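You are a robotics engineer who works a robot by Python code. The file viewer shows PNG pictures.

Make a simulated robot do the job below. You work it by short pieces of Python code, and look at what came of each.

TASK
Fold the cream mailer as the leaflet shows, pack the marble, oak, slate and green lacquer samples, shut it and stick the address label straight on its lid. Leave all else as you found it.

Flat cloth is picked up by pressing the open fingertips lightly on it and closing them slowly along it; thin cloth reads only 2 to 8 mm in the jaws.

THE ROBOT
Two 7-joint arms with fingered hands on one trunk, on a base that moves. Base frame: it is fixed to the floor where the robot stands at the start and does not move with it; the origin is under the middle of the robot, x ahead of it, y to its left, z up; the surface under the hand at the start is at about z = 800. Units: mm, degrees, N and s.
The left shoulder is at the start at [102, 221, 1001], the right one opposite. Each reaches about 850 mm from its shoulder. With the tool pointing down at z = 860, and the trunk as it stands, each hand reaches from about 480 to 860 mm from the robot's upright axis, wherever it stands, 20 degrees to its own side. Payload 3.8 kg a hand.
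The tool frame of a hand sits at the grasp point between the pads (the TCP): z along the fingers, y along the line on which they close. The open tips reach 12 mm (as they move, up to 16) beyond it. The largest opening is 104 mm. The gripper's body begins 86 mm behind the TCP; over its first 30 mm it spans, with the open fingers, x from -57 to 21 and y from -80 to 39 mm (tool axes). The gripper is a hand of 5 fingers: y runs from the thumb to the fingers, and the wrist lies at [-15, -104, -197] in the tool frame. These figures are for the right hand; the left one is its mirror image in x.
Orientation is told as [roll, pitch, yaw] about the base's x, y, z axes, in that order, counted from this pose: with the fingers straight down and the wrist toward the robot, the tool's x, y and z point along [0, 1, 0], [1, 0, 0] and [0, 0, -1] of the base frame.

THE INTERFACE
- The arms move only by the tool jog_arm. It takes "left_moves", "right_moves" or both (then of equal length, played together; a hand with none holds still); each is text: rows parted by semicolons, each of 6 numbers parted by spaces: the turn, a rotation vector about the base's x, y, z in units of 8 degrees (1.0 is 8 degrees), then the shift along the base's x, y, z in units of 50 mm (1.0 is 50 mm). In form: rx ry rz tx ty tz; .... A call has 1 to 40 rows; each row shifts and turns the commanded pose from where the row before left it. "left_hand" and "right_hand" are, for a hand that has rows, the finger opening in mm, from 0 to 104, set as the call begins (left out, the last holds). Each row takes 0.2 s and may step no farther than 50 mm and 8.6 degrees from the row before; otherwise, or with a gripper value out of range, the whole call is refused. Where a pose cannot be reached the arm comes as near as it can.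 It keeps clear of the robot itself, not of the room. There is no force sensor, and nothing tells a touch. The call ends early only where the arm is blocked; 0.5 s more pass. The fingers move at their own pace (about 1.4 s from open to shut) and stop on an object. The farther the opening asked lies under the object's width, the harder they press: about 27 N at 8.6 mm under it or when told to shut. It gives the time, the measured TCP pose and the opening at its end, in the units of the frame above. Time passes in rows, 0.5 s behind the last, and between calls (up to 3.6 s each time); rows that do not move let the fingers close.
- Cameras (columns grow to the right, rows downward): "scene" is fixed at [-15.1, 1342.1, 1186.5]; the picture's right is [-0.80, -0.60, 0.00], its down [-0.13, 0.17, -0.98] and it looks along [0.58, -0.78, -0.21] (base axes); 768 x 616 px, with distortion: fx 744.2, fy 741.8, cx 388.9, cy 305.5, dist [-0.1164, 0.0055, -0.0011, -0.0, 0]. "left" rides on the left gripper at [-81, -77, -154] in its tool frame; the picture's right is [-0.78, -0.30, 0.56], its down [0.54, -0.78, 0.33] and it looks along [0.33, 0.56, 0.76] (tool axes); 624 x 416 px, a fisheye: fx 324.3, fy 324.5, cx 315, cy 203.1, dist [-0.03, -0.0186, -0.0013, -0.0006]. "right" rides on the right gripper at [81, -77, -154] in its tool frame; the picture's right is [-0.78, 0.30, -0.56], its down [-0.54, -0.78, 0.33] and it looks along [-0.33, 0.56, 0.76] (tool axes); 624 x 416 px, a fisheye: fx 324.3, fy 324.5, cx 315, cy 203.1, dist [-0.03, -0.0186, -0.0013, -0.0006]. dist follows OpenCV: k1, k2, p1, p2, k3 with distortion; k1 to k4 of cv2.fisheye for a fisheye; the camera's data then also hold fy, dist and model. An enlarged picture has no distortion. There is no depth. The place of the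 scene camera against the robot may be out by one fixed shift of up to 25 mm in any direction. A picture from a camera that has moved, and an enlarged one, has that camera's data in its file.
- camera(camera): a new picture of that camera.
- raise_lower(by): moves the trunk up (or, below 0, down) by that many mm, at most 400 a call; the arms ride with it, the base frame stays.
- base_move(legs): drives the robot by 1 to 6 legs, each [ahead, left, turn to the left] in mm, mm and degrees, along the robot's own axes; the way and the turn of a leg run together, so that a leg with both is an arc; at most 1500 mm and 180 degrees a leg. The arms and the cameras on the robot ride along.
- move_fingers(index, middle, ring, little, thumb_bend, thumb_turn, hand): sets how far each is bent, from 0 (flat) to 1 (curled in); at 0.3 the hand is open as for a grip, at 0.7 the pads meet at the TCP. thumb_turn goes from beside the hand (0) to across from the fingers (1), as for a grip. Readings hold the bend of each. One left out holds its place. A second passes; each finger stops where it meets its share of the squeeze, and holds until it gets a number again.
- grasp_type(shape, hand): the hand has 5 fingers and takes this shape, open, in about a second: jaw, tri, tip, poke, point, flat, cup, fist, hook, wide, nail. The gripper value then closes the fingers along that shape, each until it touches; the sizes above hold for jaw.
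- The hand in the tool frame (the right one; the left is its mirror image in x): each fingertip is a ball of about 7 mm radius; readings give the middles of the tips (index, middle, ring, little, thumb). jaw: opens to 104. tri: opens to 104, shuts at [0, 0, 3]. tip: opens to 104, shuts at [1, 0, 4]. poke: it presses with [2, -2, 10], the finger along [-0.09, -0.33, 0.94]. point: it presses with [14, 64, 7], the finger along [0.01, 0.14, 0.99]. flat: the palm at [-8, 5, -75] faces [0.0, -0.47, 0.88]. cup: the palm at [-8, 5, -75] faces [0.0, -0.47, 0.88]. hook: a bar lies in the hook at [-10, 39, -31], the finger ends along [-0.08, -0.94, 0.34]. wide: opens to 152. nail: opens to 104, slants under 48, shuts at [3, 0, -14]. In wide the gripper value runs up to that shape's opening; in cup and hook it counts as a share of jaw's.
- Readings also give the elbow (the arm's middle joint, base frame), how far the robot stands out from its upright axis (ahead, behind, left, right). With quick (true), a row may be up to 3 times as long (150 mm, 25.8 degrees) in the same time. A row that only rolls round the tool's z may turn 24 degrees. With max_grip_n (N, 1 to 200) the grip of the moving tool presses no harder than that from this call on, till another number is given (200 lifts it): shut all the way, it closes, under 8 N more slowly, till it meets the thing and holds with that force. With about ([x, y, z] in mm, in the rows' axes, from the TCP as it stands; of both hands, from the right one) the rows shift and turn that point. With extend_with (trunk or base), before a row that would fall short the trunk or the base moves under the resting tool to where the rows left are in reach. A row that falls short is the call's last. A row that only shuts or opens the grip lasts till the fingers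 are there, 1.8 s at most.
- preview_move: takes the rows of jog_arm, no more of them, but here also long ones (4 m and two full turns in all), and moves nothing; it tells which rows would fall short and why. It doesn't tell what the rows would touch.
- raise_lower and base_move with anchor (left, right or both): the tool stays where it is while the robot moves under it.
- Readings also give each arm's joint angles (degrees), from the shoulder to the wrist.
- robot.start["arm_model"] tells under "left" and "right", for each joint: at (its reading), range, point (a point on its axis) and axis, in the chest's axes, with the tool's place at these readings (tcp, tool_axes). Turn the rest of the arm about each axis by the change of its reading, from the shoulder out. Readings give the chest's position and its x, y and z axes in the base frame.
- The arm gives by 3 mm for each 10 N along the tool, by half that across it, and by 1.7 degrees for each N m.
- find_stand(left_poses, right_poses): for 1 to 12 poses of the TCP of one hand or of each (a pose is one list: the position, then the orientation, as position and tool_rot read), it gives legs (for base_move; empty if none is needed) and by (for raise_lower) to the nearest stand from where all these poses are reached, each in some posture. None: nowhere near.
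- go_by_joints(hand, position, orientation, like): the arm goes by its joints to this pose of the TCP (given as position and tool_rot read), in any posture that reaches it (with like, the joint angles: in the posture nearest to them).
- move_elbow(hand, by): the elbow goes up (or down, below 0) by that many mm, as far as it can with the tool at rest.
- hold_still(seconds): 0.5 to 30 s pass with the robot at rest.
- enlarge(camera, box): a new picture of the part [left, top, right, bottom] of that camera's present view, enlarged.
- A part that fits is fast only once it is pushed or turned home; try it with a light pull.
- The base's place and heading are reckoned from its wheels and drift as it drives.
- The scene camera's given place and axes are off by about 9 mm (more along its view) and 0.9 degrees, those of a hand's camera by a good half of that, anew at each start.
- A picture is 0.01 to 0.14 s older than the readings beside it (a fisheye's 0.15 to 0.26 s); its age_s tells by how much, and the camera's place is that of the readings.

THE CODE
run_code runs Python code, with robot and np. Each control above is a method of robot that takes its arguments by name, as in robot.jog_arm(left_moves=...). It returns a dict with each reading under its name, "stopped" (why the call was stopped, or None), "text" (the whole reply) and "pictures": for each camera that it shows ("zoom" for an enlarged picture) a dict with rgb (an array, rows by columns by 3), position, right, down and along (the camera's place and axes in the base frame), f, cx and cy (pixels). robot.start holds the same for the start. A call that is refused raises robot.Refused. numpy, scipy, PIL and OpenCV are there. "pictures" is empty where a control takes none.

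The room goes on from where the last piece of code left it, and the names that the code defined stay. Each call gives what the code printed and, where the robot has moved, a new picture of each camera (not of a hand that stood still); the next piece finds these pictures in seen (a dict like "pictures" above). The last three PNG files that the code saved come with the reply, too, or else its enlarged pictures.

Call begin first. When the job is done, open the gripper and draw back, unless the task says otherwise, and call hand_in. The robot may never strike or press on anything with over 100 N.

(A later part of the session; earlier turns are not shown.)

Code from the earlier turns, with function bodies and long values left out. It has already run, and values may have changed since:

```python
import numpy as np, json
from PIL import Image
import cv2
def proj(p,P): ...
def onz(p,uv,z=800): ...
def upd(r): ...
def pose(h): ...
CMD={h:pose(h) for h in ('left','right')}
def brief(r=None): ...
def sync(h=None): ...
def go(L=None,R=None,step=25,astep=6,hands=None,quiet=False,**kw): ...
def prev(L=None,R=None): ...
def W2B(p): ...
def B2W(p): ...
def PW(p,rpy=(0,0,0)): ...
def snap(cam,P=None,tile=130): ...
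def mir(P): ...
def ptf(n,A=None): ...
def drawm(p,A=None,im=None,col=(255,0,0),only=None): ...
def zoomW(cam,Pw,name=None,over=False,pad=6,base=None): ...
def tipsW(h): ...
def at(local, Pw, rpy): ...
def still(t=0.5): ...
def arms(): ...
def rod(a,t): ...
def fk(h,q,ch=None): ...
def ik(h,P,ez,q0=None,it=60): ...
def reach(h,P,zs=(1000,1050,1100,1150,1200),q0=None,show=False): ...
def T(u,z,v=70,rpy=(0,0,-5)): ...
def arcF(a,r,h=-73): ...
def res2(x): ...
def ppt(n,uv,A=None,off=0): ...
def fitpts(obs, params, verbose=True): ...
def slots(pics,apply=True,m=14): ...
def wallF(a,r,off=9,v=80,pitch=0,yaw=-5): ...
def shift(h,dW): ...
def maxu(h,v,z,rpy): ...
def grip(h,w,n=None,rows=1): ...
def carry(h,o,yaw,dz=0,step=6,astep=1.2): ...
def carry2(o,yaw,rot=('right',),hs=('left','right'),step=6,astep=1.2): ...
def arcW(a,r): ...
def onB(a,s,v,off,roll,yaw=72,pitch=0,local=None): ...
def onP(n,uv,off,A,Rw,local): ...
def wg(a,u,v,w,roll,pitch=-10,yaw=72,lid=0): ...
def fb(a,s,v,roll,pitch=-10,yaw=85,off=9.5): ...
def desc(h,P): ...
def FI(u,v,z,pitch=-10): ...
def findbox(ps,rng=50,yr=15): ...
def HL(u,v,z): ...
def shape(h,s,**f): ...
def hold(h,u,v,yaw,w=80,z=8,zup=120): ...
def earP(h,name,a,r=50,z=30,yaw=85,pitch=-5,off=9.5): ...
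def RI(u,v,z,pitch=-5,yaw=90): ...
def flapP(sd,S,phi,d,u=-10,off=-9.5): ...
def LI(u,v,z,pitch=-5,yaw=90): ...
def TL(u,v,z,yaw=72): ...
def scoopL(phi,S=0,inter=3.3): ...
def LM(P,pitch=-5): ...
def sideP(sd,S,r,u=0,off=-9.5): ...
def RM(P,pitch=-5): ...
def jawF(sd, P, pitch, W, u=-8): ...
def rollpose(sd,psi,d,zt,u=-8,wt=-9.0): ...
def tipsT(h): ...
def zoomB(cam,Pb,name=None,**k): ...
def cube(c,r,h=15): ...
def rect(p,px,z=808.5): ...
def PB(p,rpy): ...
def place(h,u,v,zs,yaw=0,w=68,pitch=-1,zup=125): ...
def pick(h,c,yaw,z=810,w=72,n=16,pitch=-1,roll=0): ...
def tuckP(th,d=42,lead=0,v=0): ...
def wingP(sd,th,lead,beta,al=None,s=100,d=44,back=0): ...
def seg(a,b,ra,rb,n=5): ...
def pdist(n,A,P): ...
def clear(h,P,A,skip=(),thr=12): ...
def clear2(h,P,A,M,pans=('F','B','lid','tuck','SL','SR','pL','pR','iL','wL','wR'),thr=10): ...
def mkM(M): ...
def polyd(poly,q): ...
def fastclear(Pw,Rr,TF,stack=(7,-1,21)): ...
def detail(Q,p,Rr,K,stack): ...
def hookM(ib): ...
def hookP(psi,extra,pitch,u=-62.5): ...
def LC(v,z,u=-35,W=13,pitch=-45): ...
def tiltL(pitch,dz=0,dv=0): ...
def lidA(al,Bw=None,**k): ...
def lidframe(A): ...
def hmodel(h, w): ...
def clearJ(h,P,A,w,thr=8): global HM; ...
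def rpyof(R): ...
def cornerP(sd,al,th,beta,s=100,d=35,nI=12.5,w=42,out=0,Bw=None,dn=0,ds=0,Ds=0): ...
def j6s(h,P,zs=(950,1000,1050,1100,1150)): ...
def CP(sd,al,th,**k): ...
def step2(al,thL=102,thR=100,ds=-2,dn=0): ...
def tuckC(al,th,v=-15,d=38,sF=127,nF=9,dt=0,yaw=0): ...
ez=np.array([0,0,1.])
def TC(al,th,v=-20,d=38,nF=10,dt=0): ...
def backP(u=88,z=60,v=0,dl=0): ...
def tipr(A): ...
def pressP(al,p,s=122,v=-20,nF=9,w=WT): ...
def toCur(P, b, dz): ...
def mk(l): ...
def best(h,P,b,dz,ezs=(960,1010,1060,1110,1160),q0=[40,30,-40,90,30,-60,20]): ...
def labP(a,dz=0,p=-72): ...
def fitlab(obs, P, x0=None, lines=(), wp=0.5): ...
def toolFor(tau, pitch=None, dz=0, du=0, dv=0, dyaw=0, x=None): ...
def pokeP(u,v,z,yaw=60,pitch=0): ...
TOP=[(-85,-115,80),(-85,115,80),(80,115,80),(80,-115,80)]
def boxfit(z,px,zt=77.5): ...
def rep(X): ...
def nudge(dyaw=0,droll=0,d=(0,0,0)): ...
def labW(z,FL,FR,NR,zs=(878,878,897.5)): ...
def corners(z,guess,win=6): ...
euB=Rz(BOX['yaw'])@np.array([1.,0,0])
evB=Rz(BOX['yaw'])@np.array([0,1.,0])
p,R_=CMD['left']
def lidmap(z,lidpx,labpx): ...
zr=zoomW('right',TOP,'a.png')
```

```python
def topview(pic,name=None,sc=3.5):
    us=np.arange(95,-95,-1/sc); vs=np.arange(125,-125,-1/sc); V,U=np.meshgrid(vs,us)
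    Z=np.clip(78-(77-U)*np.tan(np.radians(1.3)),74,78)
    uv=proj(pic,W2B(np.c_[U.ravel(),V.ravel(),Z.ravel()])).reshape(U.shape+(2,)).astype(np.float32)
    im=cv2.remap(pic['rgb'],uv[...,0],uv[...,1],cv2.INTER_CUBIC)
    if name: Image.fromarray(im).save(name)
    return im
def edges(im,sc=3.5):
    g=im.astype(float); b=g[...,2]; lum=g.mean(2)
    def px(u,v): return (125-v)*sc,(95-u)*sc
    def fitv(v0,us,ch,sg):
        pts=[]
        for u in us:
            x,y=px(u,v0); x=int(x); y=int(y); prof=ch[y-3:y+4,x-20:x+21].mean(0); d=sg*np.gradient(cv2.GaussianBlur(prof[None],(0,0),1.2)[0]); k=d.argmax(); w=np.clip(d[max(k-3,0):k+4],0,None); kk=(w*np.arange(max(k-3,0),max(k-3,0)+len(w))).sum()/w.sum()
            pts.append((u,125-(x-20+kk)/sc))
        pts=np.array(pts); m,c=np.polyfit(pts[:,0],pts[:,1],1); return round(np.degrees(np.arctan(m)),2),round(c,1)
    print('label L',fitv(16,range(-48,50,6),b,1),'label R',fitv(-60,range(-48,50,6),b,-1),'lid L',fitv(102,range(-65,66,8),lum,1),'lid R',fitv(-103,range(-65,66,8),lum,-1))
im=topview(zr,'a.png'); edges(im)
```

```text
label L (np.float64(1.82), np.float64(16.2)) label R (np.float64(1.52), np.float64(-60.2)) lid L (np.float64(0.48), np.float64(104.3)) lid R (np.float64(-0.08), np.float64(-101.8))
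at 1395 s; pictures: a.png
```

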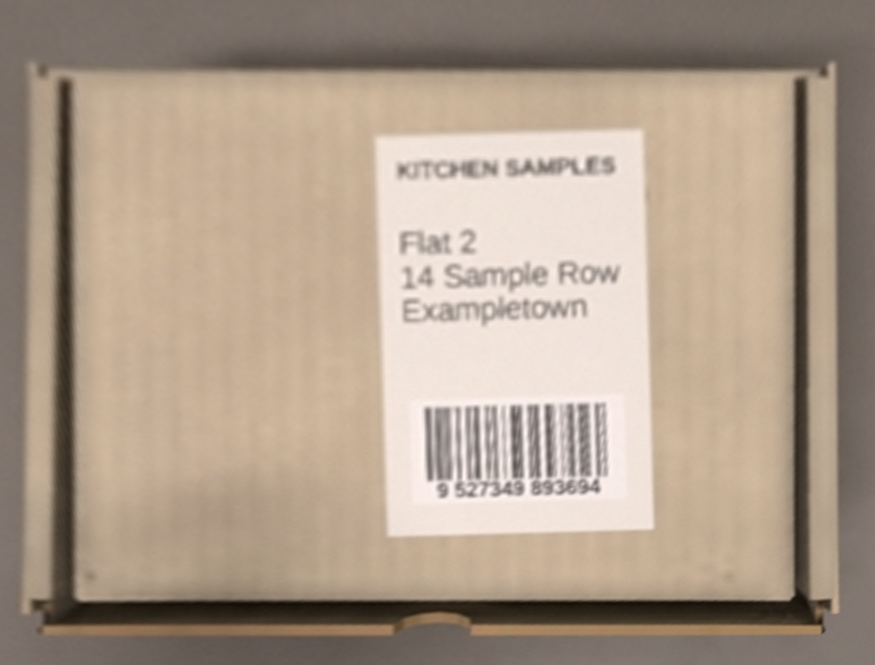

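```python
go(None,[pokeP(-47,-23,115),pokeP(-47,-23,90)],15,4,quiet=True); still(0.6); print(np.round(tipsW('right')[0],1))
go(None,[pokeP(-47,-23,82.5)],1.5,4,quiet=True); still(0.6); print(np.round(tipsW('right')[0],1),np.round(pose('right')[0]-CMD['right'][0],1))
go(None,[pokeP(-47,-19.3,82.5)],0.8,4,quiet=True); still(0.6); print(np.round(tipsW('right')[0],1),np.round(pose('right')[0]-CMD['right'][0],1))
go(None,[pokeP(-47,-19.3,88),pokeP(-47,-19.3,105)],4,4,quiet=True)
go(None,[pokeP(85,-25,150)],20,4); still(1.2)
zr=zoomW('right',TOP); im=topview(zr,'a.png'); edges(im)
```

```text
[-46.6 -23.1  88. ]
[-46.7 -22.9  81.4] [-0.8 -0.3  0. ]
[-45.7 -20.4  82.8] [ 0.3 -1.5  1.4]
t=1406.4 stop=None
 l p=[583.3, 78.9, 979.4] rot=[-5.2, -68.8, 10.1] w=12.6 err=[ 0.9  0.1 -1. ] aerr=[0.1 0.2 0.1]
 r p=[794.3, -37.5, 951.0] rot=[0.3, -0.1, 61.8] w=0.2 err=[-0.2 -0.7 -0.9] aerr=[ 0.2  0.2 -0.2]
label L (np.float64(1.87), np.float64(15.5)) label R (np.float64(1.65), np.float64(-60.8)) lid L (np.float64(0.61), np.float64(103.2)) lid R (np.float64(-0.03), np.float64(-102.4))
at 1408 s; pictures: scene, a.png
```

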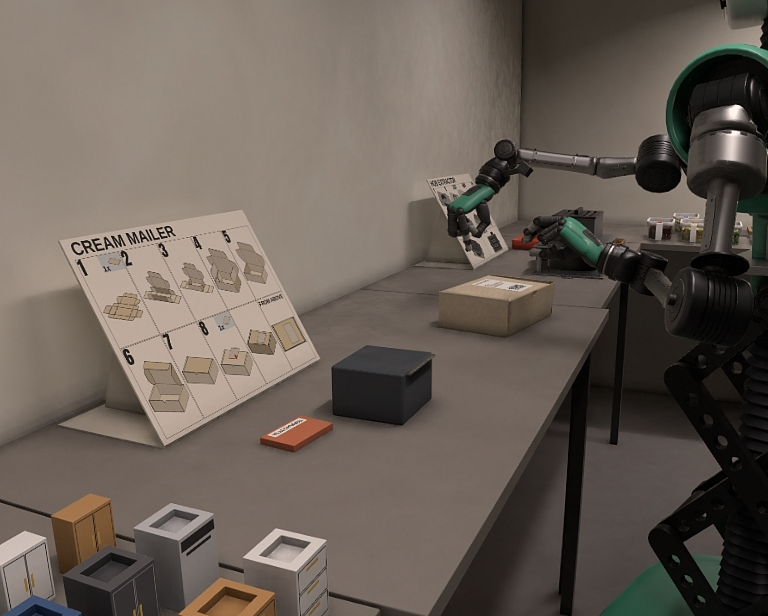

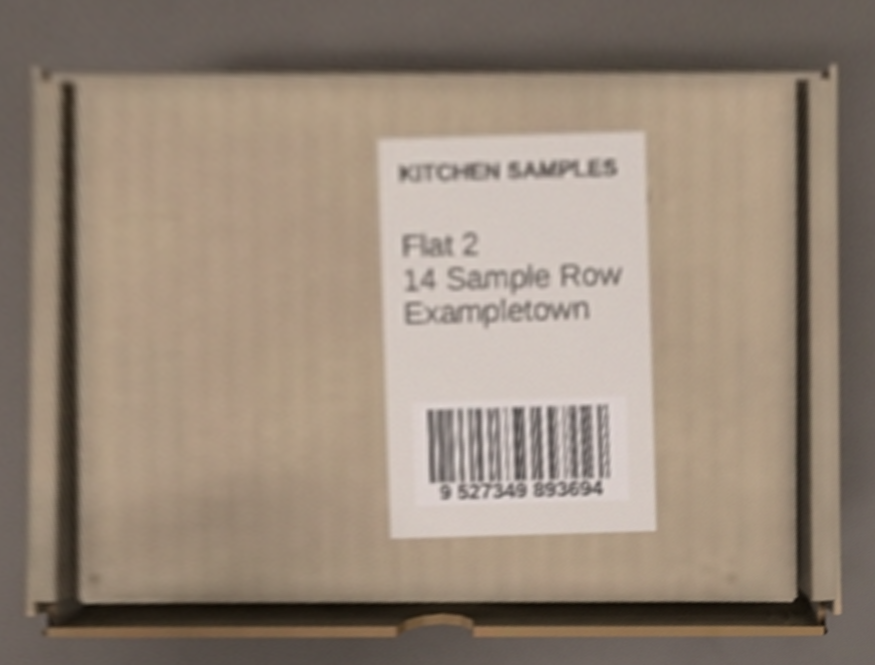

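```python
def zc(u): return np.interp(u,[-48,48],[82.5,86.0])
first=True
for i,u in enumerate((49,25,1,-23,-47)):
    vs=[-22.5,6,-51] if i%2==0 else [-51,-22.5,6]
    for v in vs:
        v=v+u*0.026
        go(None,[pokeP(u,v,zc(u)+(25 if first else 9))],15,4,quiet=True); first=False
        go(None,[pokeP(u,v,zc(u)+1),pokeP(u,v,zc(u)-1.5),pokeP(u,v,zc(u)-3.2)],8,4,quiet=True); still(0.7)
        print(u,round(v),'z',tipsW('right')[0][2].round(1),'err',np.round(pose('right')[0]-CMD['right'][0],1))
        go(None,[pokeP(u,v,zc(u)+9)],7,4,quiet=True)
go(None,[pokeP(-47,-22,115),pokeP(85,-25,150)],20,4); still(1.2)
zr=zoomW('right',TOP); im=topview(zr,'a.png'); edges(im)
zs=zoomW('scene',[(-110,-113,0),(80,113,0),(80,113,120),(-110,-113,120)],'b.png')
```

```text
49 -21 z 85.4 err [-0.1 -0.3  3.1]
49 7 z 83.6 err [-0.8  0.2  2.5]
49 -50 z 84.7 err [-0.5 -0.   2.8]
25 -50 z 85.4 err [-0.5 -1.5  4. ]
25 -22 z 84.2 err [ 0.1 -0.8  3.6]
25 7 z 83.8 err [0.5 0.2 2.9]
1 -22 z 84.3 err [0.3 0.8 4.3]
1 6 z 83.4 err [-0.1 -0.8  3.6]
1 -51 z 83.2 err [-1.4 -0.   4.2]
-23 -52 z 81.9 err [-1.   0.2  2.5]
-23 -23 z 84.0 err [ 0.3 -0.1  4.6]
-23 5 z 84.2 err [ 0.5 -0.5  4.8]
-47 -24 z 83.5 err [-0.9 -0.1  3.8]
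-47 5 z 81.0 err [-0.9 -1.   3.2]
-47 -52 z 81.5 err [-0.5 -0.9  3.7]
t=1463.2 stop=None
 l p=[583.6, 79.3, 979.3] rot=[-5.2, -68.8, 10.0] w=12.6 err=[ 1.2  0.5 -1.1] aerr=[0.1 0.2 0. ]
 r p=[794.7, -37.2, 951.5] rot=[0.3, 0.0, 61.8] w=0.2 err=[ 0.2 -0.4 -0.4] aerr=[ 0.1  0.3 -0.2]
label L (np.float64(1.87), np.float64(15.5)) label R (np.float64(1.7), np.float64(-60.8)) lid L (np.float64(0.65), np.float64(103.3)) lid R (np.float64(-0.03), np.float64(-102.4))
at 1464 s; pictures: scene, a.png, b.png
```

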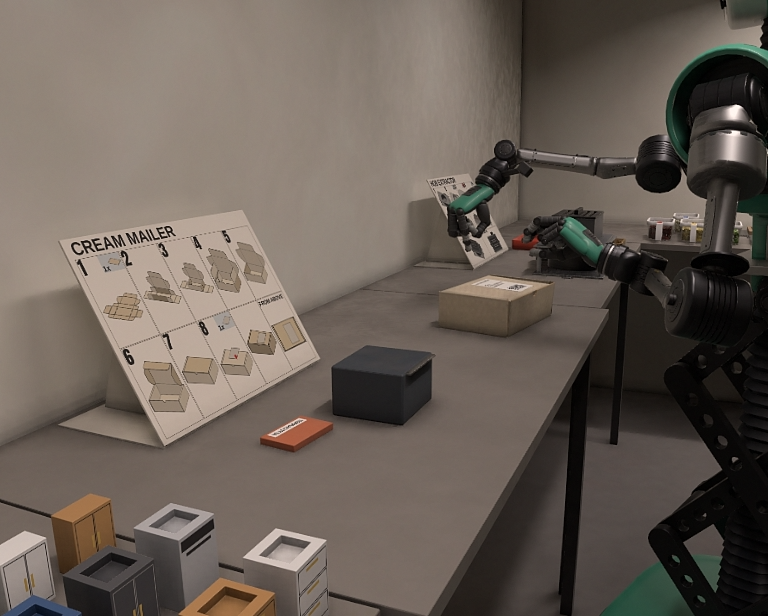

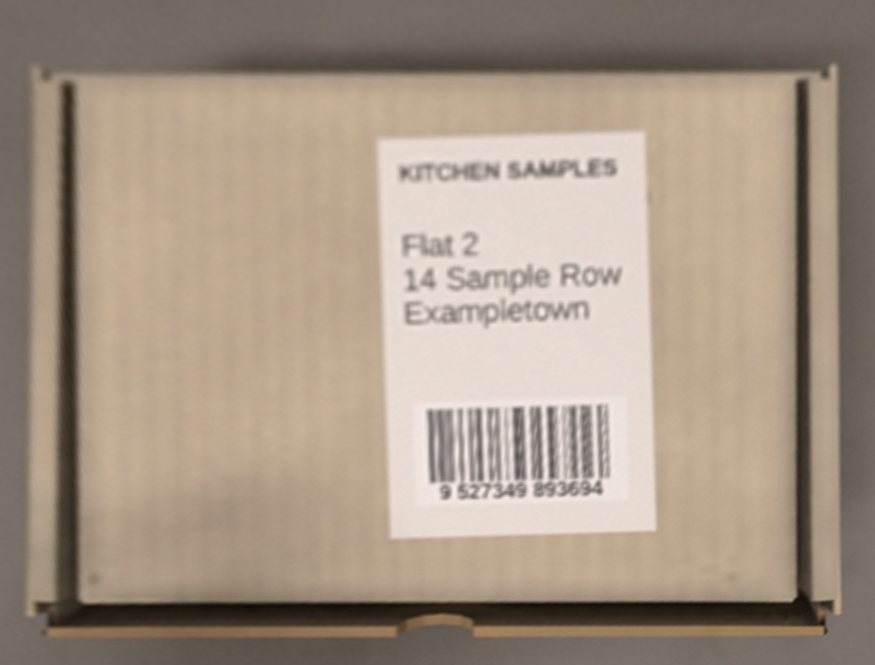

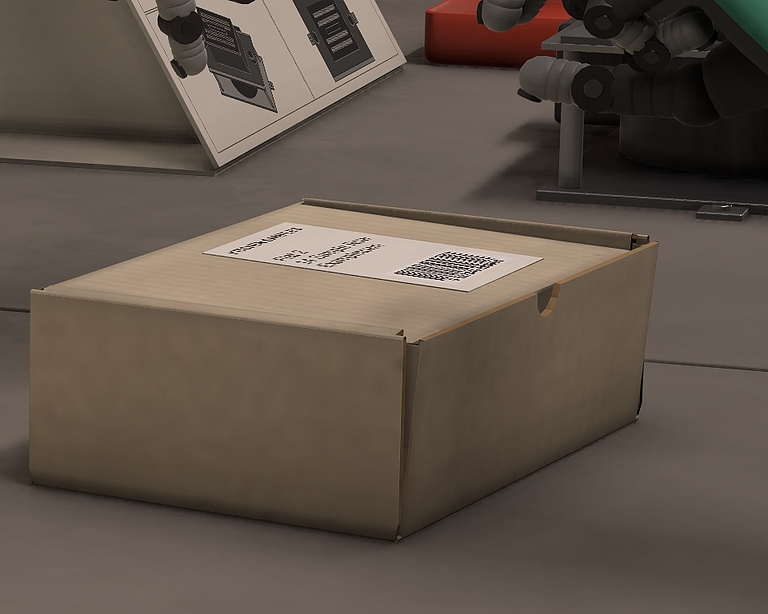

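```python
go(None,[pokeP(-45,-25,115),pokeP(-45,-25,90)],20,4,quiet=True)
go(None,[pokeP(-45,-25,81.3)],1.5,4,quiet=True); still(0.6); print(np.round(tipsW('right')[0],1),np.round(pose('right')[0]-CMD['right'][0],1))
go(None,[pokeP(-45,-18,81.3)],1,4,quiet=True); still(0.6); print(np.round(tipsW('right')[0],1),np.round(pose('right')[0]-CMD['right'][0],1))
go(None,[pokeP(-45,-18,88),pokeP(-45,-18,108)],4,4,quiet=True)
go(None,[pokeP(85,-25,150)],20,4); still(1.2)
zr=zoomW('right',TOP); im=topview(zr,'a.png'); edges(im)
```

```text
[-42.3 -24.4  82.4] [ 1.2 -0.1  1.9]
[-47.2 -24.   83.5] [ 0.2 -1.5 -0.1]
t=1474.8 stop=None
 l p=[583.5, 79.2, 979.3] rot=[-5.2, -68.8, 10.0] w=12.6 err=[ 1.1  0.4 -1.1] aerr=[0.1 0.2 0. ]
 r p=[794.7, -36.5, 951.6] rot=[0.2, 0.0, 61.8] w=0.2 err=[ 0.2  0.3 -0.3] aerr=[ 0.1  0.2 -0.2]
label L (np.float64(1.89), np.float64(15.5)) label R (np.float64(1.66), np.float64(-60.7)) lid L (np.float64(0.55), np.float64(103.3)) lid R (np.float64(-0.03), np.float64(-102.4))
at 1476 s; pictures: scene, a.png
```

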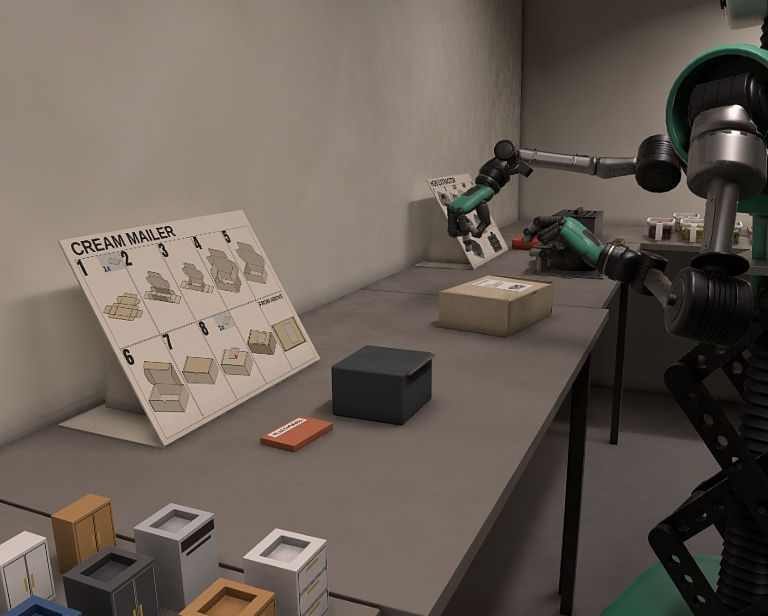

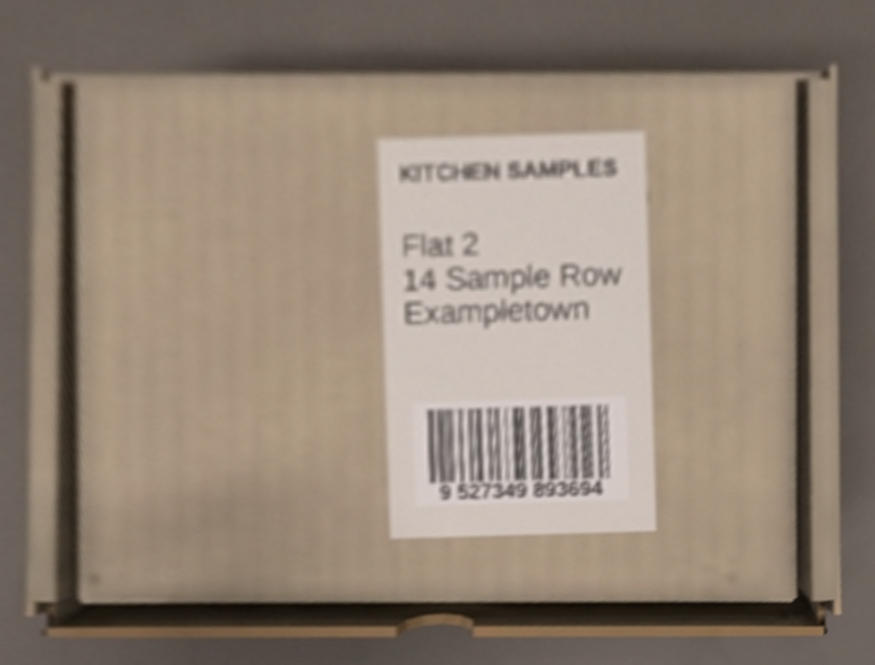

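```python
go(None,[pokeP(0,-150,220,yaw=35),pokeP(-80,-250,220,yaw=10)],20,5,quiet=True)
L=[PW((-120,170,150),(0,-55,0))]
print(prev(L,None)[:30])
go(L,None,15,4); still(1.2)
z=zoomW('left',[(-85,92,60),(-85,120,90),(-55,120,90),(-55,92,60)],'a.png')
z=zoomW('left',[(-85,-115,0),(-85,120,0),(80,120,80),(80,-115,80)],'b.png')
z=zoomW('right',[(-85,-92,60),(-85,-120,90),(-55,-120,90),(-55,-92,60)],'c.png')
```

```text
PREV 2 every row is in reach
left fingertips at the last pose, as now bent (base frame): [[596.0, 145.0, 964.0], [595.0, 163.0, 964.0], [524.0, 175.0, 985.0], [519.0, 187.0, 986.0], [578.0, 152.0, 943.0]]
every row is in reach
left fin
t=1481.2 stop=None
 l p=[580.8, 150.8, 950.4] rot=[0.0, -55.0, 2.2] w=12.6 err=[ 0.7 -0.4  0.4] aerr=[0.  0.  0.2]
 r p=[636.8, -270.8, 1020.3] rot=[-0.3, 0.1, 11.9] w=0.2 err=[ 0.5 -1.3 -1.6] aerr=[-0.3  0.  -0.1]
at 1482 s; pictures: scene, right, left, a.png, b.png, c.png
```

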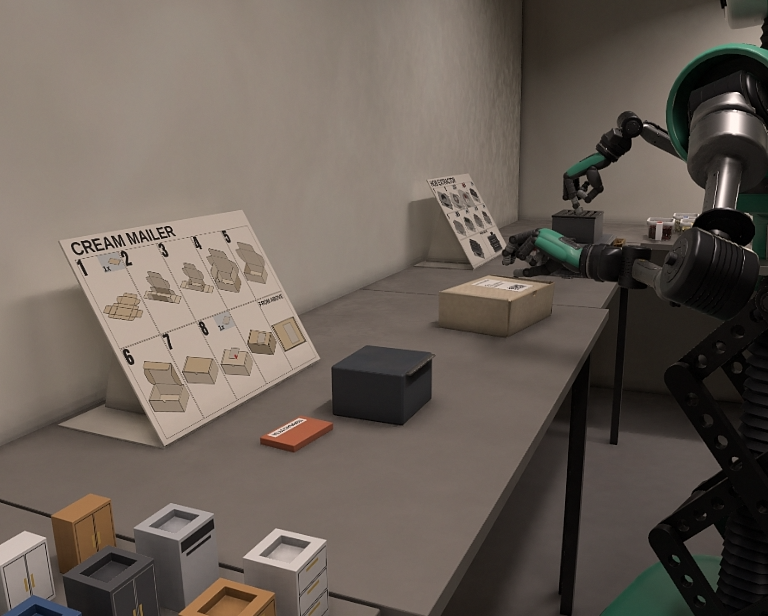

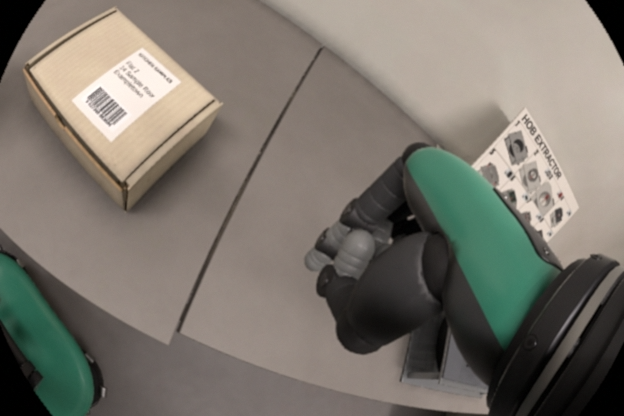

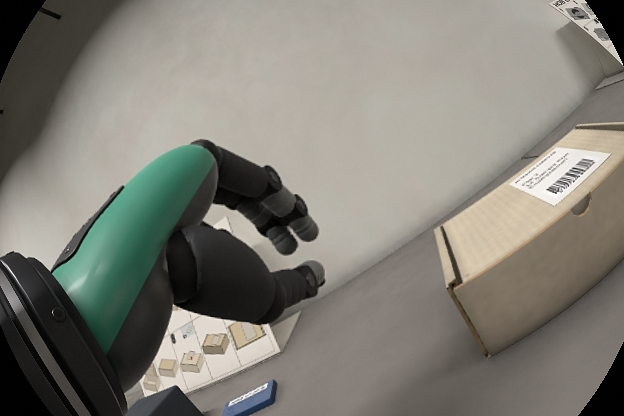

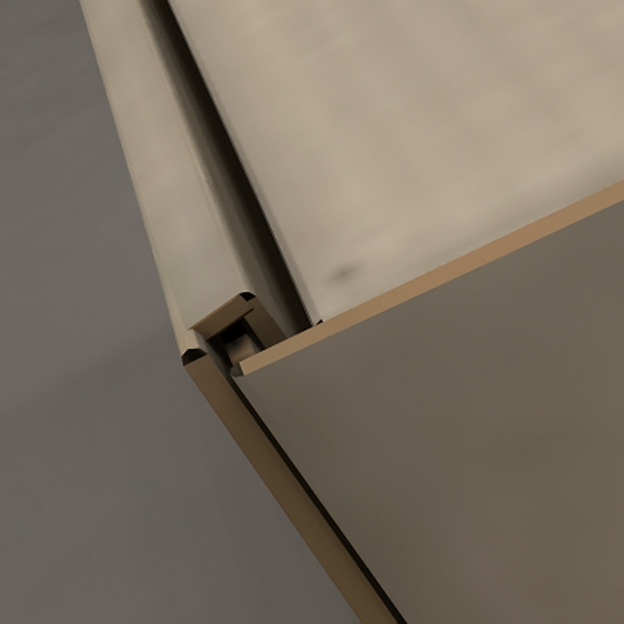

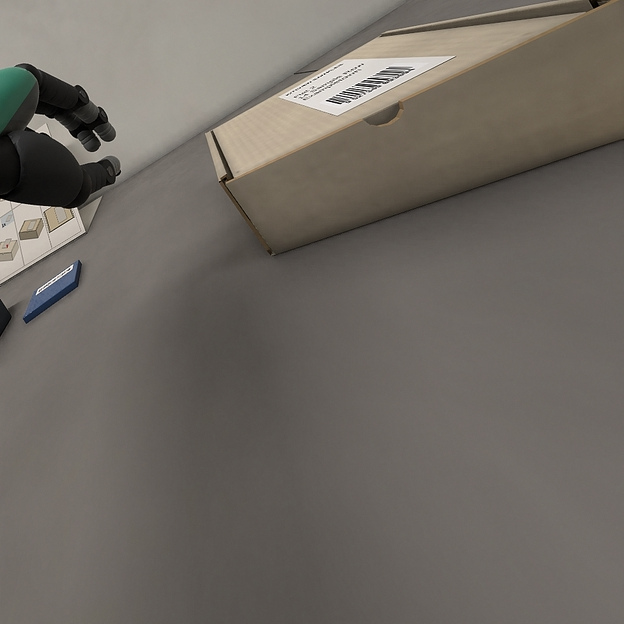

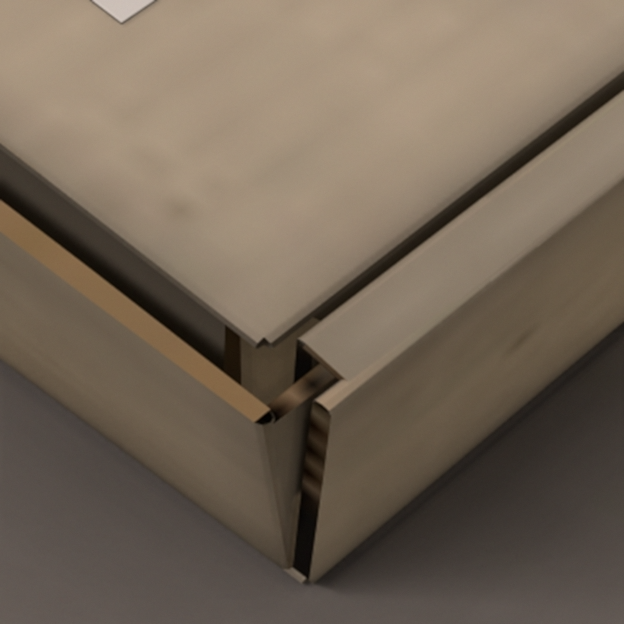

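```python
p,R_=CMD['left']
go([(p+[-60,120,60],R_)],None,20,4,quiet=True)
print(prev(None,[pokeP(0,-108,130,50),pokeP(40,108,130,50),pokeP(40,108,85,50)])[:30])
go(None,[pokeP(0,-108,130,50)],20,5,quiet=True)
for u,v in ((-35,-108),(35,-108),(35,108.5),(-35,108.5)):
    go(None,[pokeP(u,v,105,50),pokeP(u,v,93,50)],18,4,quiet=True); still(0.5)
    go(None,[pokeP(u,v,84,50)],2.5,4,quiet=True); still(0.7)
    print(u,v,tipsW('right')[0].round(1),'err',np.round(pose('right')[0]-CMD['right'][0],1))
    go(None,[pokeP(u,v,92,50),pokeP(u,v,105,50)],7,4,quiet=True)
go(None,[pokeP(85,-25,150)],20,4); still(1.2)
zr=zoomW('right',TOP); im=topview(zr,'a.png'); edges(im)
zs=zoomW('scene',[(-110,-113,0),(80,113,0),(80,113,120),(-110,-113,120)],'b.png')
```

```text
PREV 9 every row is in reach
right fingertips at the last pose, as now bent (base frame): [[742.0, 95.0, 884.0], [749.0, 85.0, 934.0], [760.0, 72.0, 942.0], [768.0, 63.0, 948.0], [738.0, 95.0, 928.0]]
every row is in reach
right fi
-35 -108 [ -34.8 -107.6   85.3] err [-0.2 -0.3  2.6]
35 -108 [  35.6 -107.6   86.4] err [-0.2 -0.2  3.8]
35 108.5 [ 34.1 107.   85.9] err [-1.4 -0.8  3.7]
-35 108.5 [-34.4 109.5  86.5] err [-0.  -0.4  3.7]
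t=1510.1 stop=None
 l p=[552.2, 213.5, 978.6] rot=[0.0, -54.9, 2.3] w=12.6 err=[ 32.1 -57.7 -31.4] aerr=[-0.   0.1  0.3]
 r p=[794.7, -38.7, 952.0] rot=[0.2, -0.3, 62.0] w=0.2 err=[ 0.2 -1.9  0.1] aerr=[0.4 0.  0. ]
label L (np.float64(1.82), np.float64(15.5)) label R (np.float64(1.61), np.float64(-60.8)) lid L (np.float64(0.47), np.float64(103.2)) lid R (np.float64(-0.1), np.float64(-102.3))
at 1511 s; pictures: scene, right, left, a.png, b.png
```

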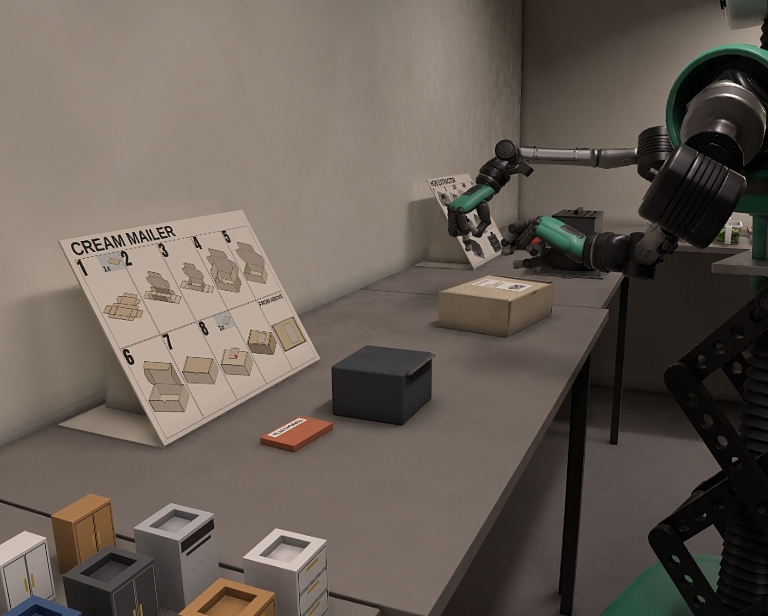

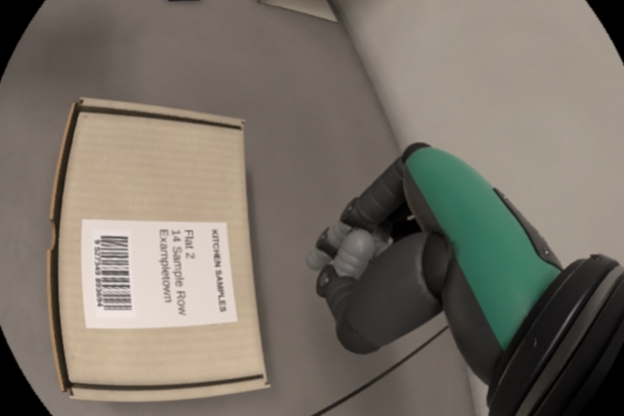

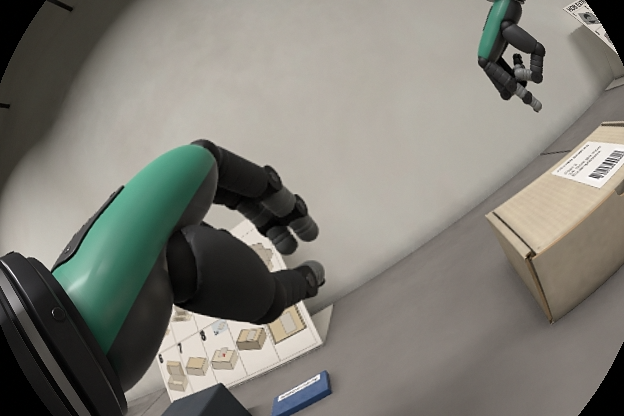

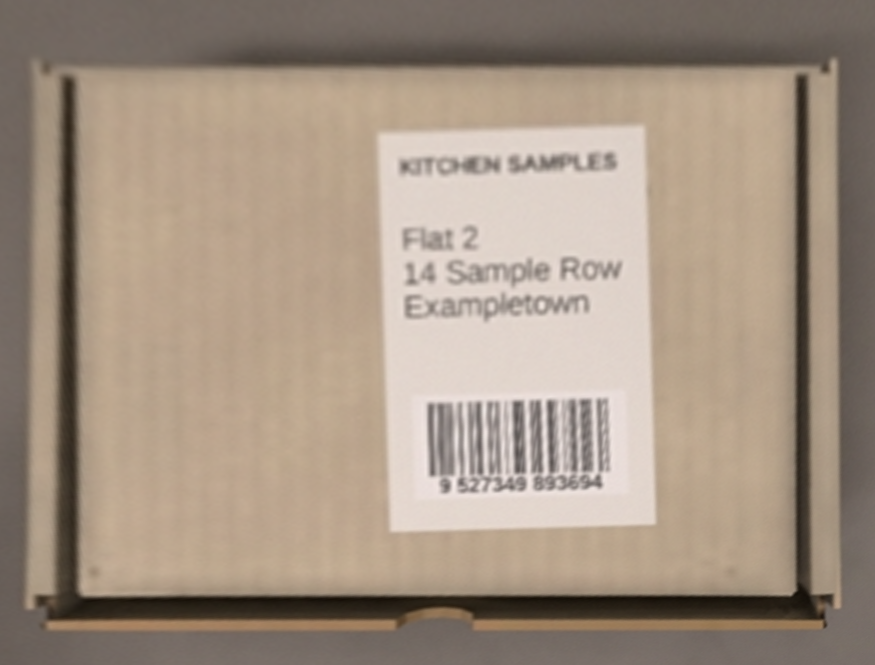

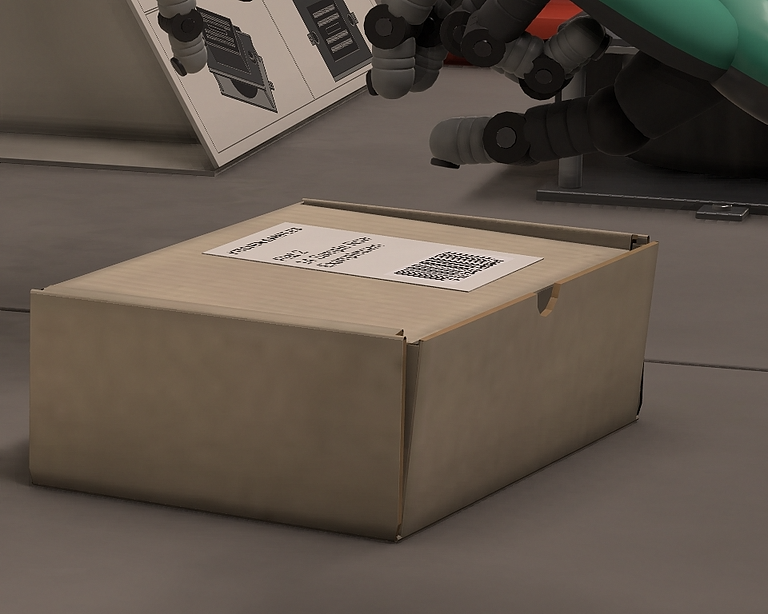

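```python
sync('left')
go(None,[pokeP(40,-100,215,40),pokeP(-40,-220,225,15)],20,5,quiet=True)
r=upd(robot.base_move(legs=[[-150,0,0]])); print(r.get('stopped')); sync('left'); sync('right')
shape('left','jaw'); shape('right','jaw'); grip('left',104,n=200,rows=2); grip('right',104,rows=2)
still(15); brief(); arms()
s0=robot.start['pictures']['scene']['rgb']; s1=snap('scene')['rgb']
Image.fromarray(np.hstack([s0,s1])).save('a.png')
zs=zoomW('scene',[(-110,-113,0),(80,113,0),(80,113,120),(-110,-113,120)],'b.png')
Image.fromarray(cv2.addWeighted(s0,0.5,s1,0.5,0)).resize((1152,924)).save('c.png')
```

```text
None
left jaw [[-5.3, 54.5, 3.8], [10.8, 59.1, 4.3], [28.6, 59.7, -0.1], [41.5, 53.7, -17.6], [0.2, -59.9, 0.7]]
right jaw [[6.3, 59.4, 3.0], [-10.9, 59.3, 3.8], [-27.9, 59.4, 0.6], [-42.5, 56.9, -18.7], [1.1, -58.9, 1.7]]
grip left 97.2 None
grip right 98.9 None
t=1538.0 stop=None
 l p=[406.9, 228.8, 978.1] rot=[0.2, -55.1, 2.2] w=97.1 err=[-0.1  0.   0. ] aerr=[0. 0. 0.]
 r p=[529.0, -223.2, 1028.2] rot=[-0.3, 0.0, 17.1] w=98.9 err=[-1.   0.8  0.2] aerr=[-0.1  0.1 -0. ]
left elbow [42.2, 511.6, 1120.9] q [-36.2, 69.3, -20.0, 143.7, -70.3, -69.5, 108.3]
right elbow [164.4, -450.0, 1173.0] q [71.9, 57.0, -64.5, 106.3, 65.9, -65.8, 24.4]
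at 1540 s; pictures: scene, right, left, a.png, b.png, c.png
```

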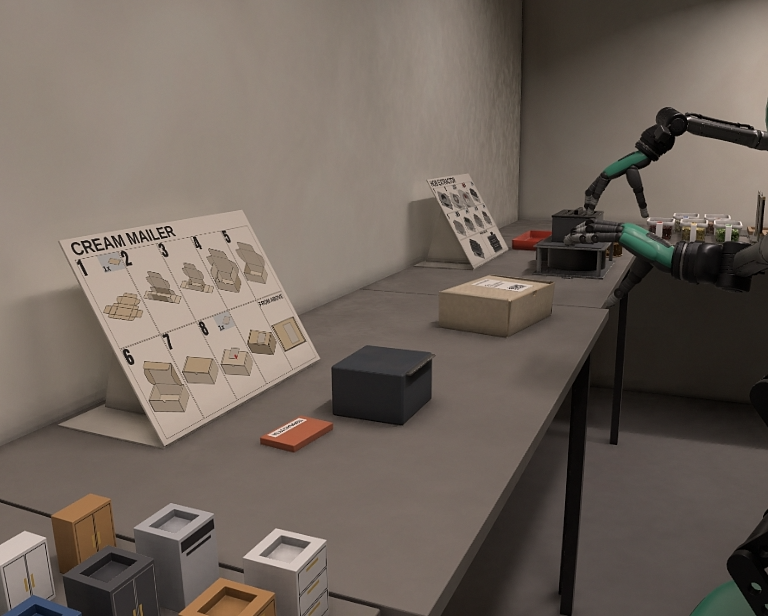

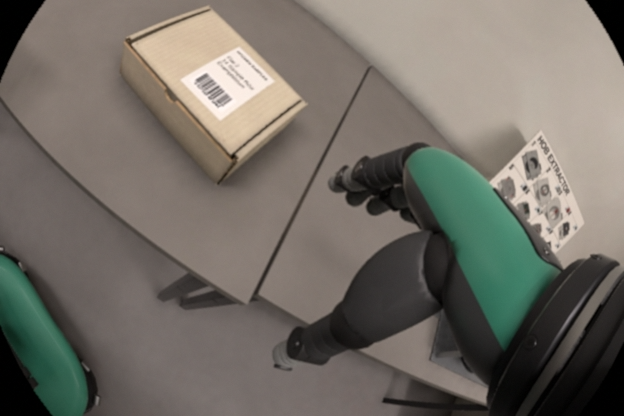

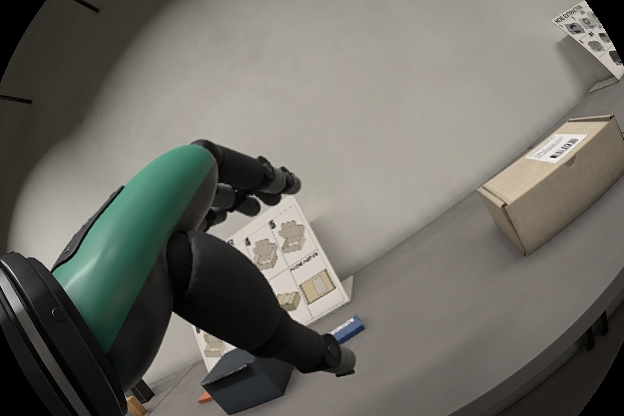

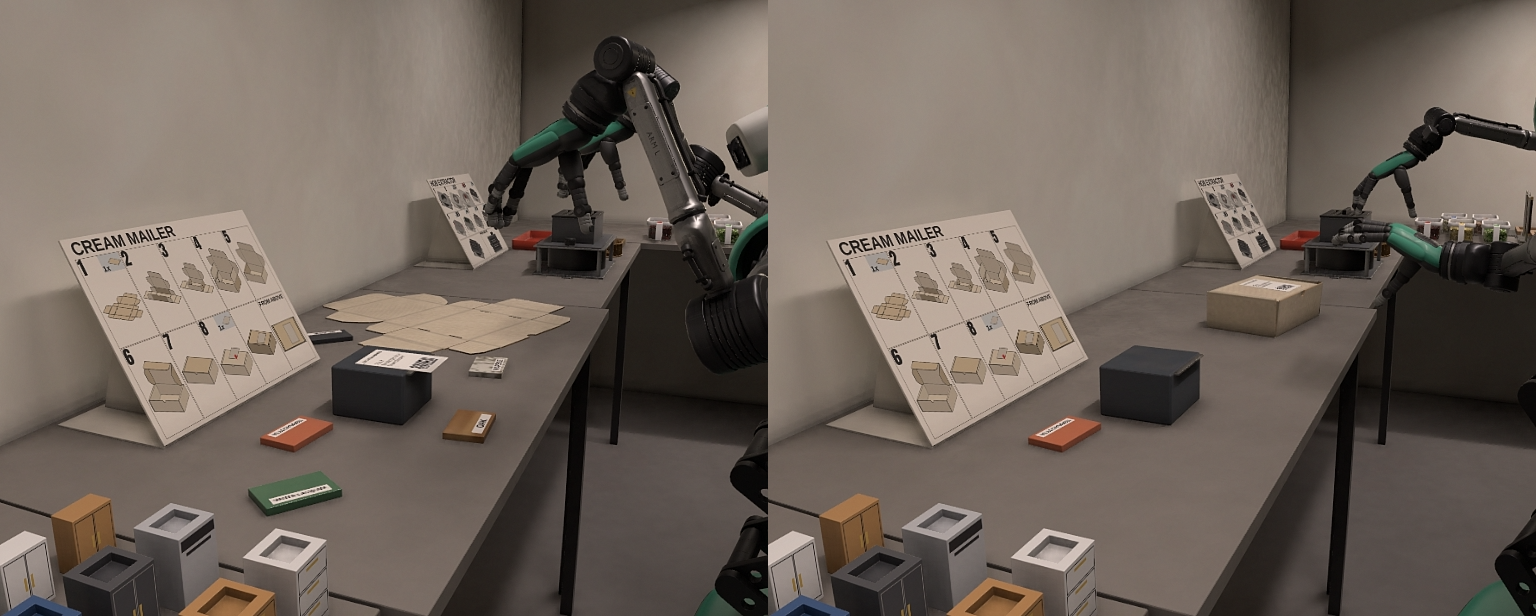

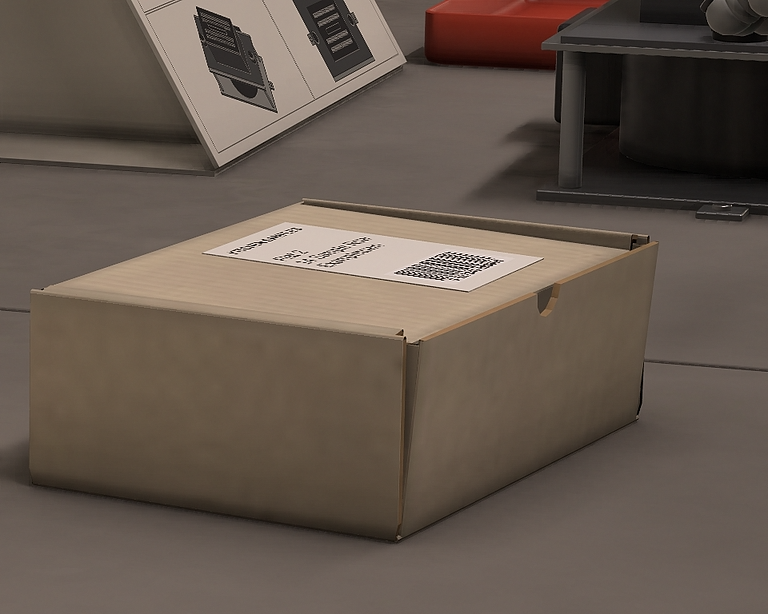

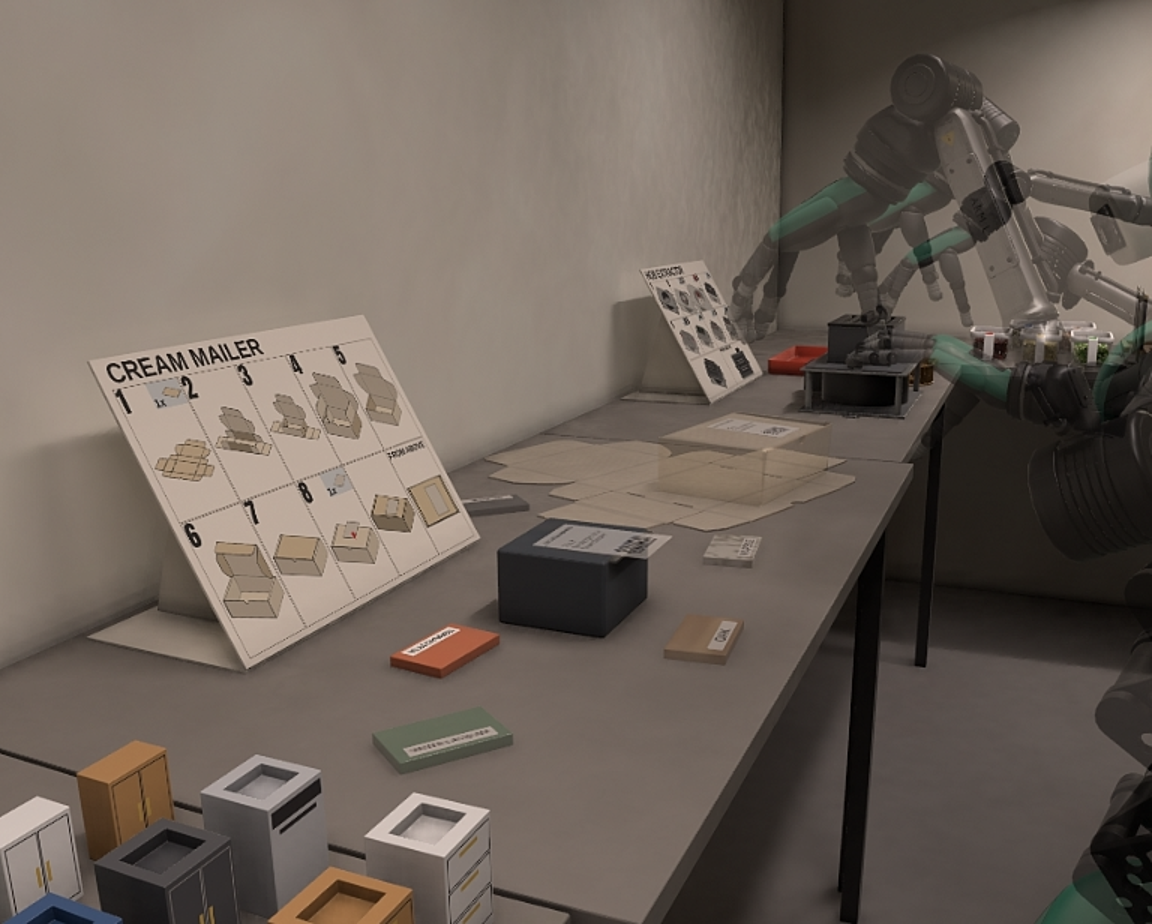

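Request:
hand_in()

```text
Handed in.
```

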